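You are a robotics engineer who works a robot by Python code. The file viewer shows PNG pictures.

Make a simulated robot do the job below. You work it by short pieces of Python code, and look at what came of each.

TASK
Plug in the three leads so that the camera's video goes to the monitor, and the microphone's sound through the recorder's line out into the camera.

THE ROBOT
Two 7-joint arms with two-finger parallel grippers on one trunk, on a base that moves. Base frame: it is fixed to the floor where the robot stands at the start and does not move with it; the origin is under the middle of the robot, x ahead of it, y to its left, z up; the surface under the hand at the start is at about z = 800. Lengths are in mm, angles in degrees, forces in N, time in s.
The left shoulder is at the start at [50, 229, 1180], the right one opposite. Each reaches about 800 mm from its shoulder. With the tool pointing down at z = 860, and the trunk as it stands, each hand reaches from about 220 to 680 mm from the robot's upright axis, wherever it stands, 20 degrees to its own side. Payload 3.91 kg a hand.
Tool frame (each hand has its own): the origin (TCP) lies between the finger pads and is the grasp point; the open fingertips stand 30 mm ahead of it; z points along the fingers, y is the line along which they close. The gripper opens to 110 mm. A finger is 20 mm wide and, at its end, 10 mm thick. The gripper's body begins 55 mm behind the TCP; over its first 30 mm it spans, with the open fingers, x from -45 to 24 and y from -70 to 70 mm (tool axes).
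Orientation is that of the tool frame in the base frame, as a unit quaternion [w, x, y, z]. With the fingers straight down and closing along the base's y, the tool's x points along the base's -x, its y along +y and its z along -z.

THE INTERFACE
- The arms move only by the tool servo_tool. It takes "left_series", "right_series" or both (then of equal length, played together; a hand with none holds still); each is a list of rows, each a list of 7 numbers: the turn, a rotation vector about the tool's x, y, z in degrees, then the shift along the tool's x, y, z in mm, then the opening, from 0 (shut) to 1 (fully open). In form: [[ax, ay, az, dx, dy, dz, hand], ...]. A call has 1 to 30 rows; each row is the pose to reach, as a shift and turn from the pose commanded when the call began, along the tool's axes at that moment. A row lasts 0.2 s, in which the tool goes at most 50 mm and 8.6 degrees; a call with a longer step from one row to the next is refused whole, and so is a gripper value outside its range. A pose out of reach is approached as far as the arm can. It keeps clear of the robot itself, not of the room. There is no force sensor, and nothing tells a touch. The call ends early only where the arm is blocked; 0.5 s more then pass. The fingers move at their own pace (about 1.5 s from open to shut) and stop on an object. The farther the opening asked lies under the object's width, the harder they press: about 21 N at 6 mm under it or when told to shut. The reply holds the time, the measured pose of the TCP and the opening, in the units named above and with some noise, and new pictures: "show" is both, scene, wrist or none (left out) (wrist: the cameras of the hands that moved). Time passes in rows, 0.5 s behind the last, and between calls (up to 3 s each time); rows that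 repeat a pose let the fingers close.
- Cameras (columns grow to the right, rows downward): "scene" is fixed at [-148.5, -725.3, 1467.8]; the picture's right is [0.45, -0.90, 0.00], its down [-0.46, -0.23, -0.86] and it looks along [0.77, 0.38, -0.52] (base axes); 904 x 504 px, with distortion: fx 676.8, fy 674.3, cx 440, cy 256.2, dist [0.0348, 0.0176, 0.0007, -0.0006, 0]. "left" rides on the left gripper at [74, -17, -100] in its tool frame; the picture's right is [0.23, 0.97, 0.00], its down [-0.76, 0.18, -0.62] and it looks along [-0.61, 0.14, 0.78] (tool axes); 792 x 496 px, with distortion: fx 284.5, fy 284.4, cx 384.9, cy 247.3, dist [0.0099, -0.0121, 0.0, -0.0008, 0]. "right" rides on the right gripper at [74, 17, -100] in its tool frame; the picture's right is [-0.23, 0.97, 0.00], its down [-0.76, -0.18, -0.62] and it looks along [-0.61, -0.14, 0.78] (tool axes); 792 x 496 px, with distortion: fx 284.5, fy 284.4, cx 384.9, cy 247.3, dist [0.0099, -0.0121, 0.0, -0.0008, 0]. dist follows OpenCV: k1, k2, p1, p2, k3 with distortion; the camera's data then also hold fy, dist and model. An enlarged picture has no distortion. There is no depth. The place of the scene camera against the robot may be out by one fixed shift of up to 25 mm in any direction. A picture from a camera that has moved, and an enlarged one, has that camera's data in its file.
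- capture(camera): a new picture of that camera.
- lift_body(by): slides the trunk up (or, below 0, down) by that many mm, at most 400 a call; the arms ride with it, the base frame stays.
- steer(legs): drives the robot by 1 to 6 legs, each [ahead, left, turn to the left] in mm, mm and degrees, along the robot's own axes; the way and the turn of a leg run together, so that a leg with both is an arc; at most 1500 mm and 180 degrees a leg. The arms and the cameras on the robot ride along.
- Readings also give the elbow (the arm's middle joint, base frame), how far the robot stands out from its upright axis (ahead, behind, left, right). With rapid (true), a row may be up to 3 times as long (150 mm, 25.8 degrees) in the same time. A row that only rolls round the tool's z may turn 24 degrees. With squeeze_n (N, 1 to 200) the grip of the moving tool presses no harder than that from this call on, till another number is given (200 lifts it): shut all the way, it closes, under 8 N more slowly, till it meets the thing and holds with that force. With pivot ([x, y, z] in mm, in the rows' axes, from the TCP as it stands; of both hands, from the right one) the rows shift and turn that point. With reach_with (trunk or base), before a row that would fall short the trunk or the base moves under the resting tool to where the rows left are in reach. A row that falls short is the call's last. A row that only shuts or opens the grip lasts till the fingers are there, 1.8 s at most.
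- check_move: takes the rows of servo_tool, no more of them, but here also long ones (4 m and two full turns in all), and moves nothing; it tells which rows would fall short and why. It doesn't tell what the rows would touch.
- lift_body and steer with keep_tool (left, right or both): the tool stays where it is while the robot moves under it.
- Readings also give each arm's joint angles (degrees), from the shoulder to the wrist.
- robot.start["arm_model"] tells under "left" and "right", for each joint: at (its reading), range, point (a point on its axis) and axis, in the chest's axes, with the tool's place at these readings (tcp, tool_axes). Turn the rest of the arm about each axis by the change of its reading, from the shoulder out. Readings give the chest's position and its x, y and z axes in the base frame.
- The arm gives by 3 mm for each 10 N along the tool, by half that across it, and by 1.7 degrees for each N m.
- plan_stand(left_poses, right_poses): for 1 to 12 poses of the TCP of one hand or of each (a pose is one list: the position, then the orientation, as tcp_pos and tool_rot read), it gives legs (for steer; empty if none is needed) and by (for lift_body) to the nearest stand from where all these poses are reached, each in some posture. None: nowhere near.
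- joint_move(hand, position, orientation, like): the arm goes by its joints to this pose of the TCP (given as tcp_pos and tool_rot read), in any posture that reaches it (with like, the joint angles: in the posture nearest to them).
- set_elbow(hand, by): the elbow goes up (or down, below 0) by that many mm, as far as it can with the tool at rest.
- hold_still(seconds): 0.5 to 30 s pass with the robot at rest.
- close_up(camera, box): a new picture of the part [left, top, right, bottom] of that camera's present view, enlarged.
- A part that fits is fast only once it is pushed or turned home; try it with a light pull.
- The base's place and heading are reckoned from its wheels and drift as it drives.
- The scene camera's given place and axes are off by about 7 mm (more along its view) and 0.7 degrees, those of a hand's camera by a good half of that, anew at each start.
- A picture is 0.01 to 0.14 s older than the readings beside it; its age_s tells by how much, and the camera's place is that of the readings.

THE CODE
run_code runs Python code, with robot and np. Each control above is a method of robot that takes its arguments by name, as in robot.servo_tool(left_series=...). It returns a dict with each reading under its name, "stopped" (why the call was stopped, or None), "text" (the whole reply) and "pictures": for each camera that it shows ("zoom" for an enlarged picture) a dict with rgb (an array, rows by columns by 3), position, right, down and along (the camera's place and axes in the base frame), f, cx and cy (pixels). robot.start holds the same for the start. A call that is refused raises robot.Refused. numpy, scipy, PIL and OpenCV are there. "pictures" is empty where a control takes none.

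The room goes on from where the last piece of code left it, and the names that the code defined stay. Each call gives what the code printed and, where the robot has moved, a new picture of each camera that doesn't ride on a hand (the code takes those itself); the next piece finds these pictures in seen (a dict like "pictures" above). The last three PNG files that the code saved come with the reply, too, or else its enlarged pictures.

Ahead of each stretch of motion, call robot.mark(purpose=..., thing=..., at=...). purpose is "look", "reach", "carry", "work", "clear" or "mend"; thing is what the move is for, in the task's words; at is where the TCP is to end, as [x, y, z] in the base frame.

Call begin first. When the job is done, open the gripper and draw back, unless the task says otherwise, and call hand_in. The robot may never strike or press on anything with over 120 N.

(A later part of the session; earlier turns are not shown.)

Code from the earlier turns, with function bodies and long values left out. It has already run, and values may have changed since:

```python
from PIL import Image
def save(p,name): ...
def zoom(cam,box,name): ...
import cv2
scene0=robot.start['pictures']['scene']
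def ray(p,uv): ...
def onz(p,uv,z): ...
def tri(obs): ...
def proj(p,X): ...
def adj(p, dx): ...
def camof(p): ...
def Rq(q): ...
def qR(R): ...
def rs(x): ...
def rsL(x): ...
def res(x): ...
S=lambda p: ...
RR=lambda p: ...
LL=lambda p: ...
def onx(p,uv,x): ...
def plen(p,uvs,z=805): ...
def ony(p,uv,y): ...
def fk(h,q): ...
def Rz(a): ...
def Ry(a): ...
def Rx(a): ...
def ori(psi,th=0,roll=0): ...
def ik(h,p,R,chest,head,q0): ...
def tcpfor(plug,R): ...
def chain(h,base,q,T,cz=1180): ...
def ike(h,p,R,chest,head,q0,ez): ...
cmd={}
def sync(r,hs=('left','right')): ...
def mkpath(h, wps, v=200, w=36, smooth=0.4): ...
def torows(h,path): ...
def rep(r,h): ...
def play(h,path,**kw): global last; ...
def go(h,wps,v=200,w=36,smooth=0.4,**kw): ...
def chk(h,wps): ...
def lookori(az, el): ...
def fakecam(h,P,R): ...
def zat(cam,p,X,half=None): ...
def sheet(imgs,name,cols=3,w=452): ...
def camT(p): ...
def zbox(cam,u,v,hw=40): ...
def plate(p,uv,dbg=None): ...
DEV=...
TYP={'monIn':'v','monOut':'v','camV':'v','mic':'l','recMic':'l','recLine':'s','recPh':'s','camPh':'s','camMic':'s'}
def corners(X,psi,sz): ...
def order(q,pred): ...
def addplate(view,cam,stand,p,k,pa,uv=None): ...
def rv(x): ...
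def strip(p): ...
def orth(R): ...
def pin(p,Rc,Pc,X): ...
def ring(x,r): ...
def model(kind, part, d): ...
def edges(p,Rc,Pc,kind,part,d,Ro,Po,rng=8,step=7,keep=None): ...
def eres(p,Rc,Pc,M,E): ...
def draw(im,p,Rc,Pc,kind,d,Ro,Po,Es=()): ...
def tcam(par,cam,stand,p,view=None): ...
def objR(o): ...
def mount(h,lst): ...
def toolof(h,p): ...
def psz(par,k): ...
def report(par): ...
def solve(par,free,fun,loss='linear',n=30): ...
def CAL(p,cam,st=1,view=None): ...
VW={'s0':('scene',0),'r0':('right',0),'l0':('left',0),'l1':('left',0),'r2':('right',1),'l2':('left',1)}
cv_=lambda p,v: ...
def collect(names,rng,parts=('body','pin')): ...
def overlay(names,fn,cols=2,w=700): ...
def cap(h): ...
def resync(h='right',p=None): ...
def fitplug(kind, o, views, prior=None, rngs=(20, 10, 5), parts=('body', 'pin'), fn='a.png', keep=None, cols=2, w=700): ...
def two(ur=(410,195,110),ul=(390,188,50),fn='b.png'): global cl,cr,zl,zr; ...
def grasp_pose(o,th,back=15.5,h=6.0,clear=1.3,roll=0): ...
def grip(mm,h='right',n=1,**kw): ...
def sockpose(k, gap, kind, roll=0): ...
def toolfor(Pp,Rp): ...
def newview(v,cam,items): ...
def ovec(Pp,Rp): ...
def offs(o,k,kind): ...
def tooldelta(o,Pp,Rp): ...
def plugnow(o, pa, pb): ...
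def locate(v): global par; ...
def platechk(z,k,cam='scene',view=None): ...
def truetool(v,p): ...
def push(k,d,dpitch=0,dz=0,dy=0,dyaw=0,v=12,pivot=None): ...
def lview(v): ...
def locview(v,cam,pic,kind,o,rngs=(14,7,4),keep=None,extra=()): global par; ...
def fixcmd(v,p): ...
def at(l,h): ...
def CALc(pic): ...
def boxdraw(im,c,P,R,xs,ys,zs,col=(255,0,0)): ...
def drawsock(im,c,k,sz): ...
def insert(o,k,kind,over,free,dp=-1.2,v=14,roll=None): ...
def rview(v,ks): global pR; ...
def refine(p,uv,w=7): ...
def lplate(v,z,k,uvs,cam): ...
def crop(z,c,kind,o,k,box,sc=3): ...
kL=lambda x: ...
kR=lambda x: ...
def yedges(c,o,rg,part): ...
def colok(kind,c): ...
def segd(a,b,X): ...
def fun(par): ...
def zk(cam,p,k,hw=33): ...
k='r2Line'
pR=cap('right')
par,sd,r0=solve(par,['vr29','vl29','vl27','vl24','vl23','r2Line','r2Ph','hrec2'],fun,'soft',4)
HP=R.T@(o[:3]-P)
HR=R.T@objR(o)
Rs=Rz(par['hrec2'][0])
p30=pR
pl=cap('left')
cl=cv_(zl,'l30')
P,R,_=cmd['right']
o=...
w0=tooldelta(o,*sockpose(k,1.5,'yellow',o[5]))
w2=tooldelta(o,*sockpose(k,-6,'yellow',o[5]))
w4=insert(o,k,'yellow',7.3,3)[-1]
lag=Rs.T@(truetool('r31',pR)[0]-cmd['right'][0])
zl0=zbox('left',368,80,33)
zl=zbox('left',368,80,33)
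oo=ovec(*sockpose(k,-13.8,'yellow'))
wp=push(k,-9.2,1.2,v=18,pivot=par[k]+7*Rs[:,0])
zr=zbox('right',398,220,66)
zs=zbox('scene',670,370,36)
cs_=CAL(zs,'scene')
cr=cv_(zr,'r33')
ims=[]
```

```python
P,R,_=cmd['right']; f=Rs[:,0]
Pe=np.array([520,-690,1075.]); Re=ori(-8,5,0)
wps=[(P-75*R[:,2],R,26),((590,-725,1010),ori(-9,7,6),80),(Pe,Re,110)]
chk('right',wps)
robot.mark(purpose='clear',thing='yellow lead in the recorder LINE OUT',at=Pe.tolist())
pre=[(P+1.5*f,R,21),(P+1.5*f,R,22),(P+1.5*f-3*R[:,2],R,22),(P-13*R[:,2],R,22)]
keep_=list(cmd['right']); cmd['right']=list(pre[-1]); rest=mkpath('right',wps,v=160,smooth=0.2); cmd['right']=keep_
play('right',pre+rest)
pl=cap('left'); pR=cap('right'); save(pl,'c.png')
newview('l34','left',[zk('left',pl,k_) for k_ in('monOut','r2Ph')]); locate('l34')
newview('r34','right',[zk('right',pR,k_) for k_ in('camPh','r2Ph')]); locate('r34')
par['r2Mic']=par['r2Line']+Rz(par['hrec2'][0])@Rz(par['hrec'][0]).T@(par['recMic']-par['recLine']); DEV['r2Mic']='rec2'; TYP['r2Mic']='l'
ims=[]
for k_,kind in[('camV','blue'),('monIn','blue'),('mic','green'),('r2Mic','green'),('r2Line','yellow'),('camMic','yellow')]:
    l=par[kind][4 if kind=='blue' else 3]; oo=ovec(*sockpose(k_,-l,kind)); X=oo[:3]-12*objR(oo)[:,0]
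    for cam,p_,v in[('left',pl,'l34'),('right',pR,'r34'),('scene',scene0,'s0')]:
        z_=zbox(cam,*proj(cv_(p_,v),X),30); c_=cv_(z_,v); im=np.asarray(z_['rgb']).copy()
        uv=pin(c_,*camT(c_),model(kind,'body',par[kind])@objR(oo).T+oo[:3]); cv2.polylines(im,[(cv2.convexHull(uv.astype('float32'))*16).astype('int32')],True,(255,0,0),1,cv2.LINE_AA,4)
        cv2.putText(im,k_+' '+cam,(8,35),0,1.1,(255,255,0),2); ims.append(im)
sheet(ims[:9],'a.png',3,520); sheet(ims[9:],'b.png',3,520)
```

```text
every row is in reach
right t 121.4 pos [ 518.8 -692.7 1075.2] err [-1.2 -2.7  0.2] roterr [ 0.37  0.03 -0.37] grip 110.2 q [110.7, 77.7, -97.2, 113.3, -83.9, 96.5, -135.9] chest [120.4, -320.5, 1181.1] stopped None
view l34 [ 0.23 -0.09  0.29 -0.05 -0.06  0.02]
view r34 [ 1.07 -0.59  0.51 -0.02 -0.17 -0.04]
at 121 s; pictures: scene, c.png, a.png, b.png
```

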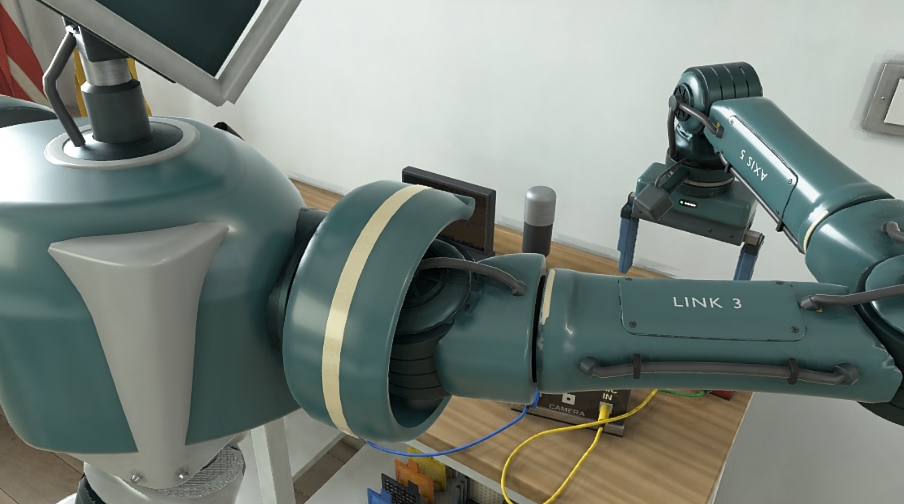

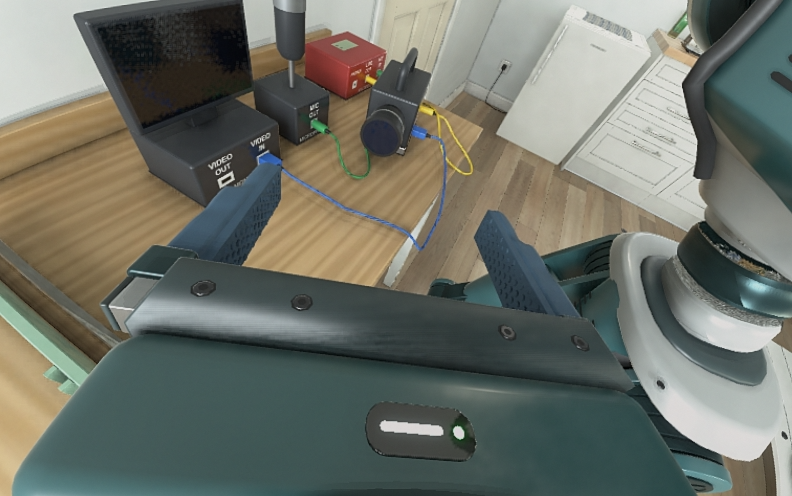

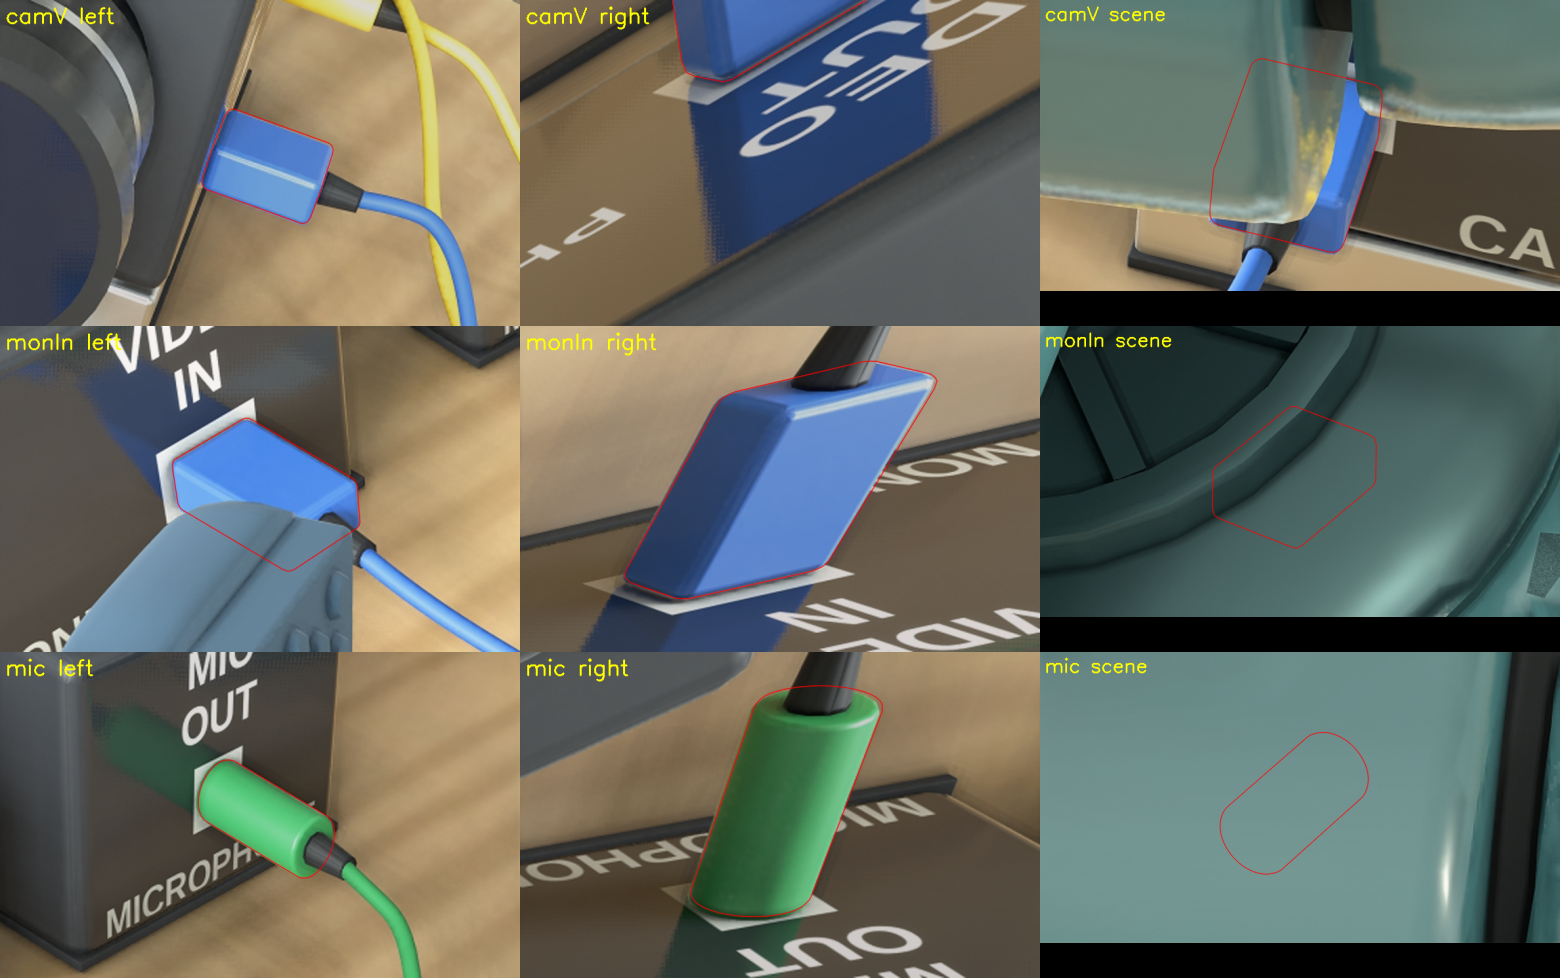

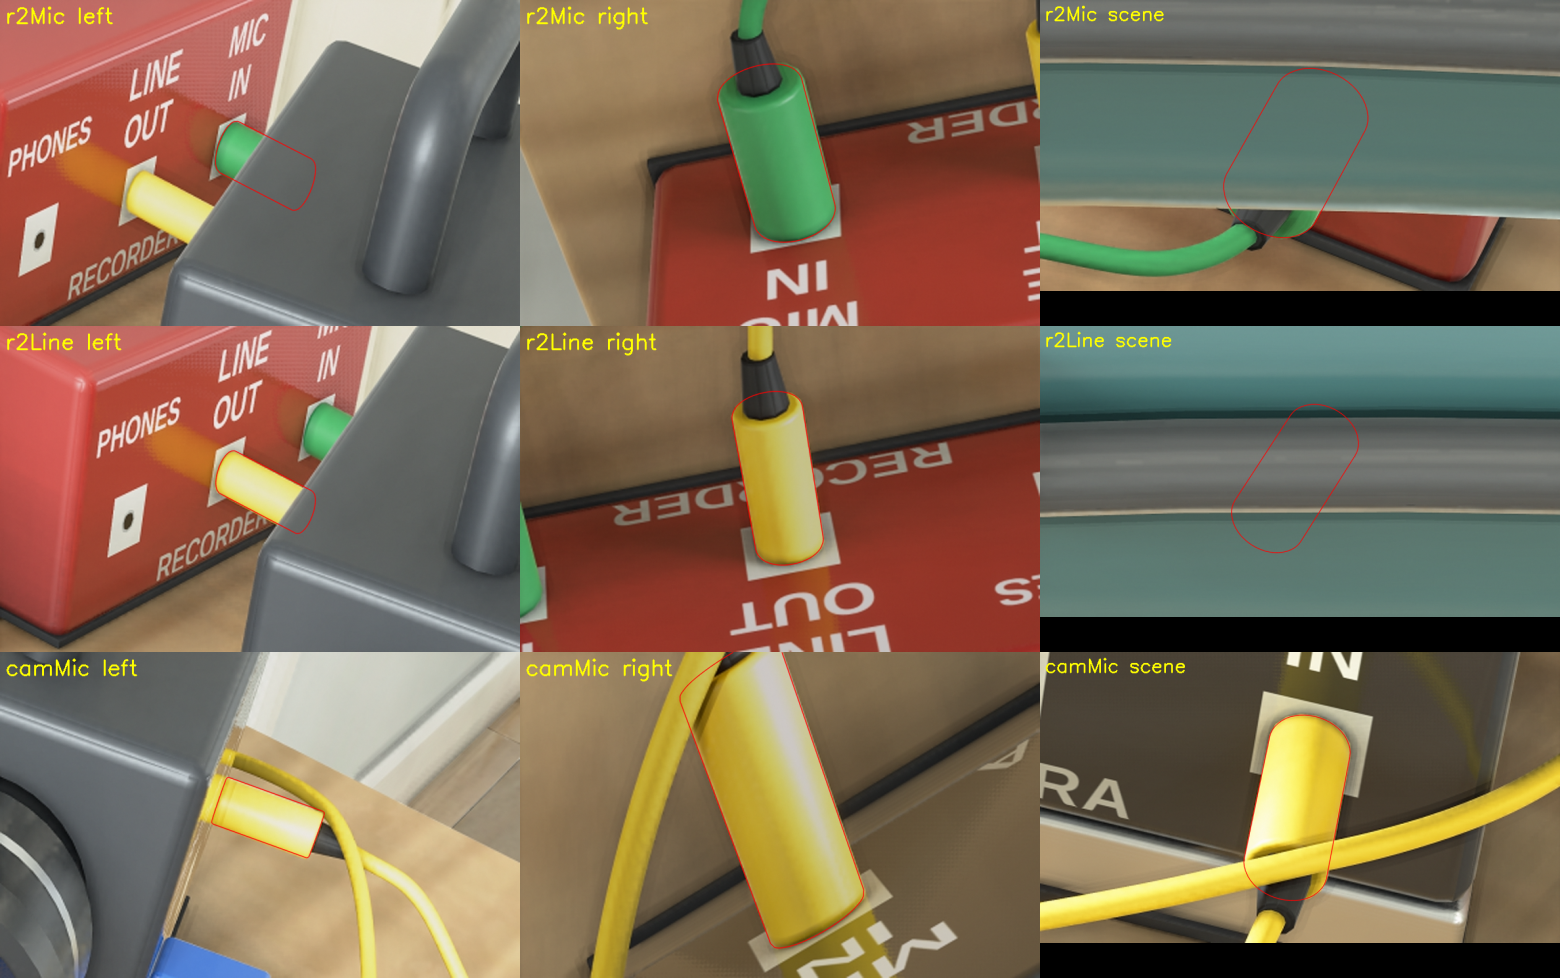

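Request:
hand_in()

```text
Handed in.
```

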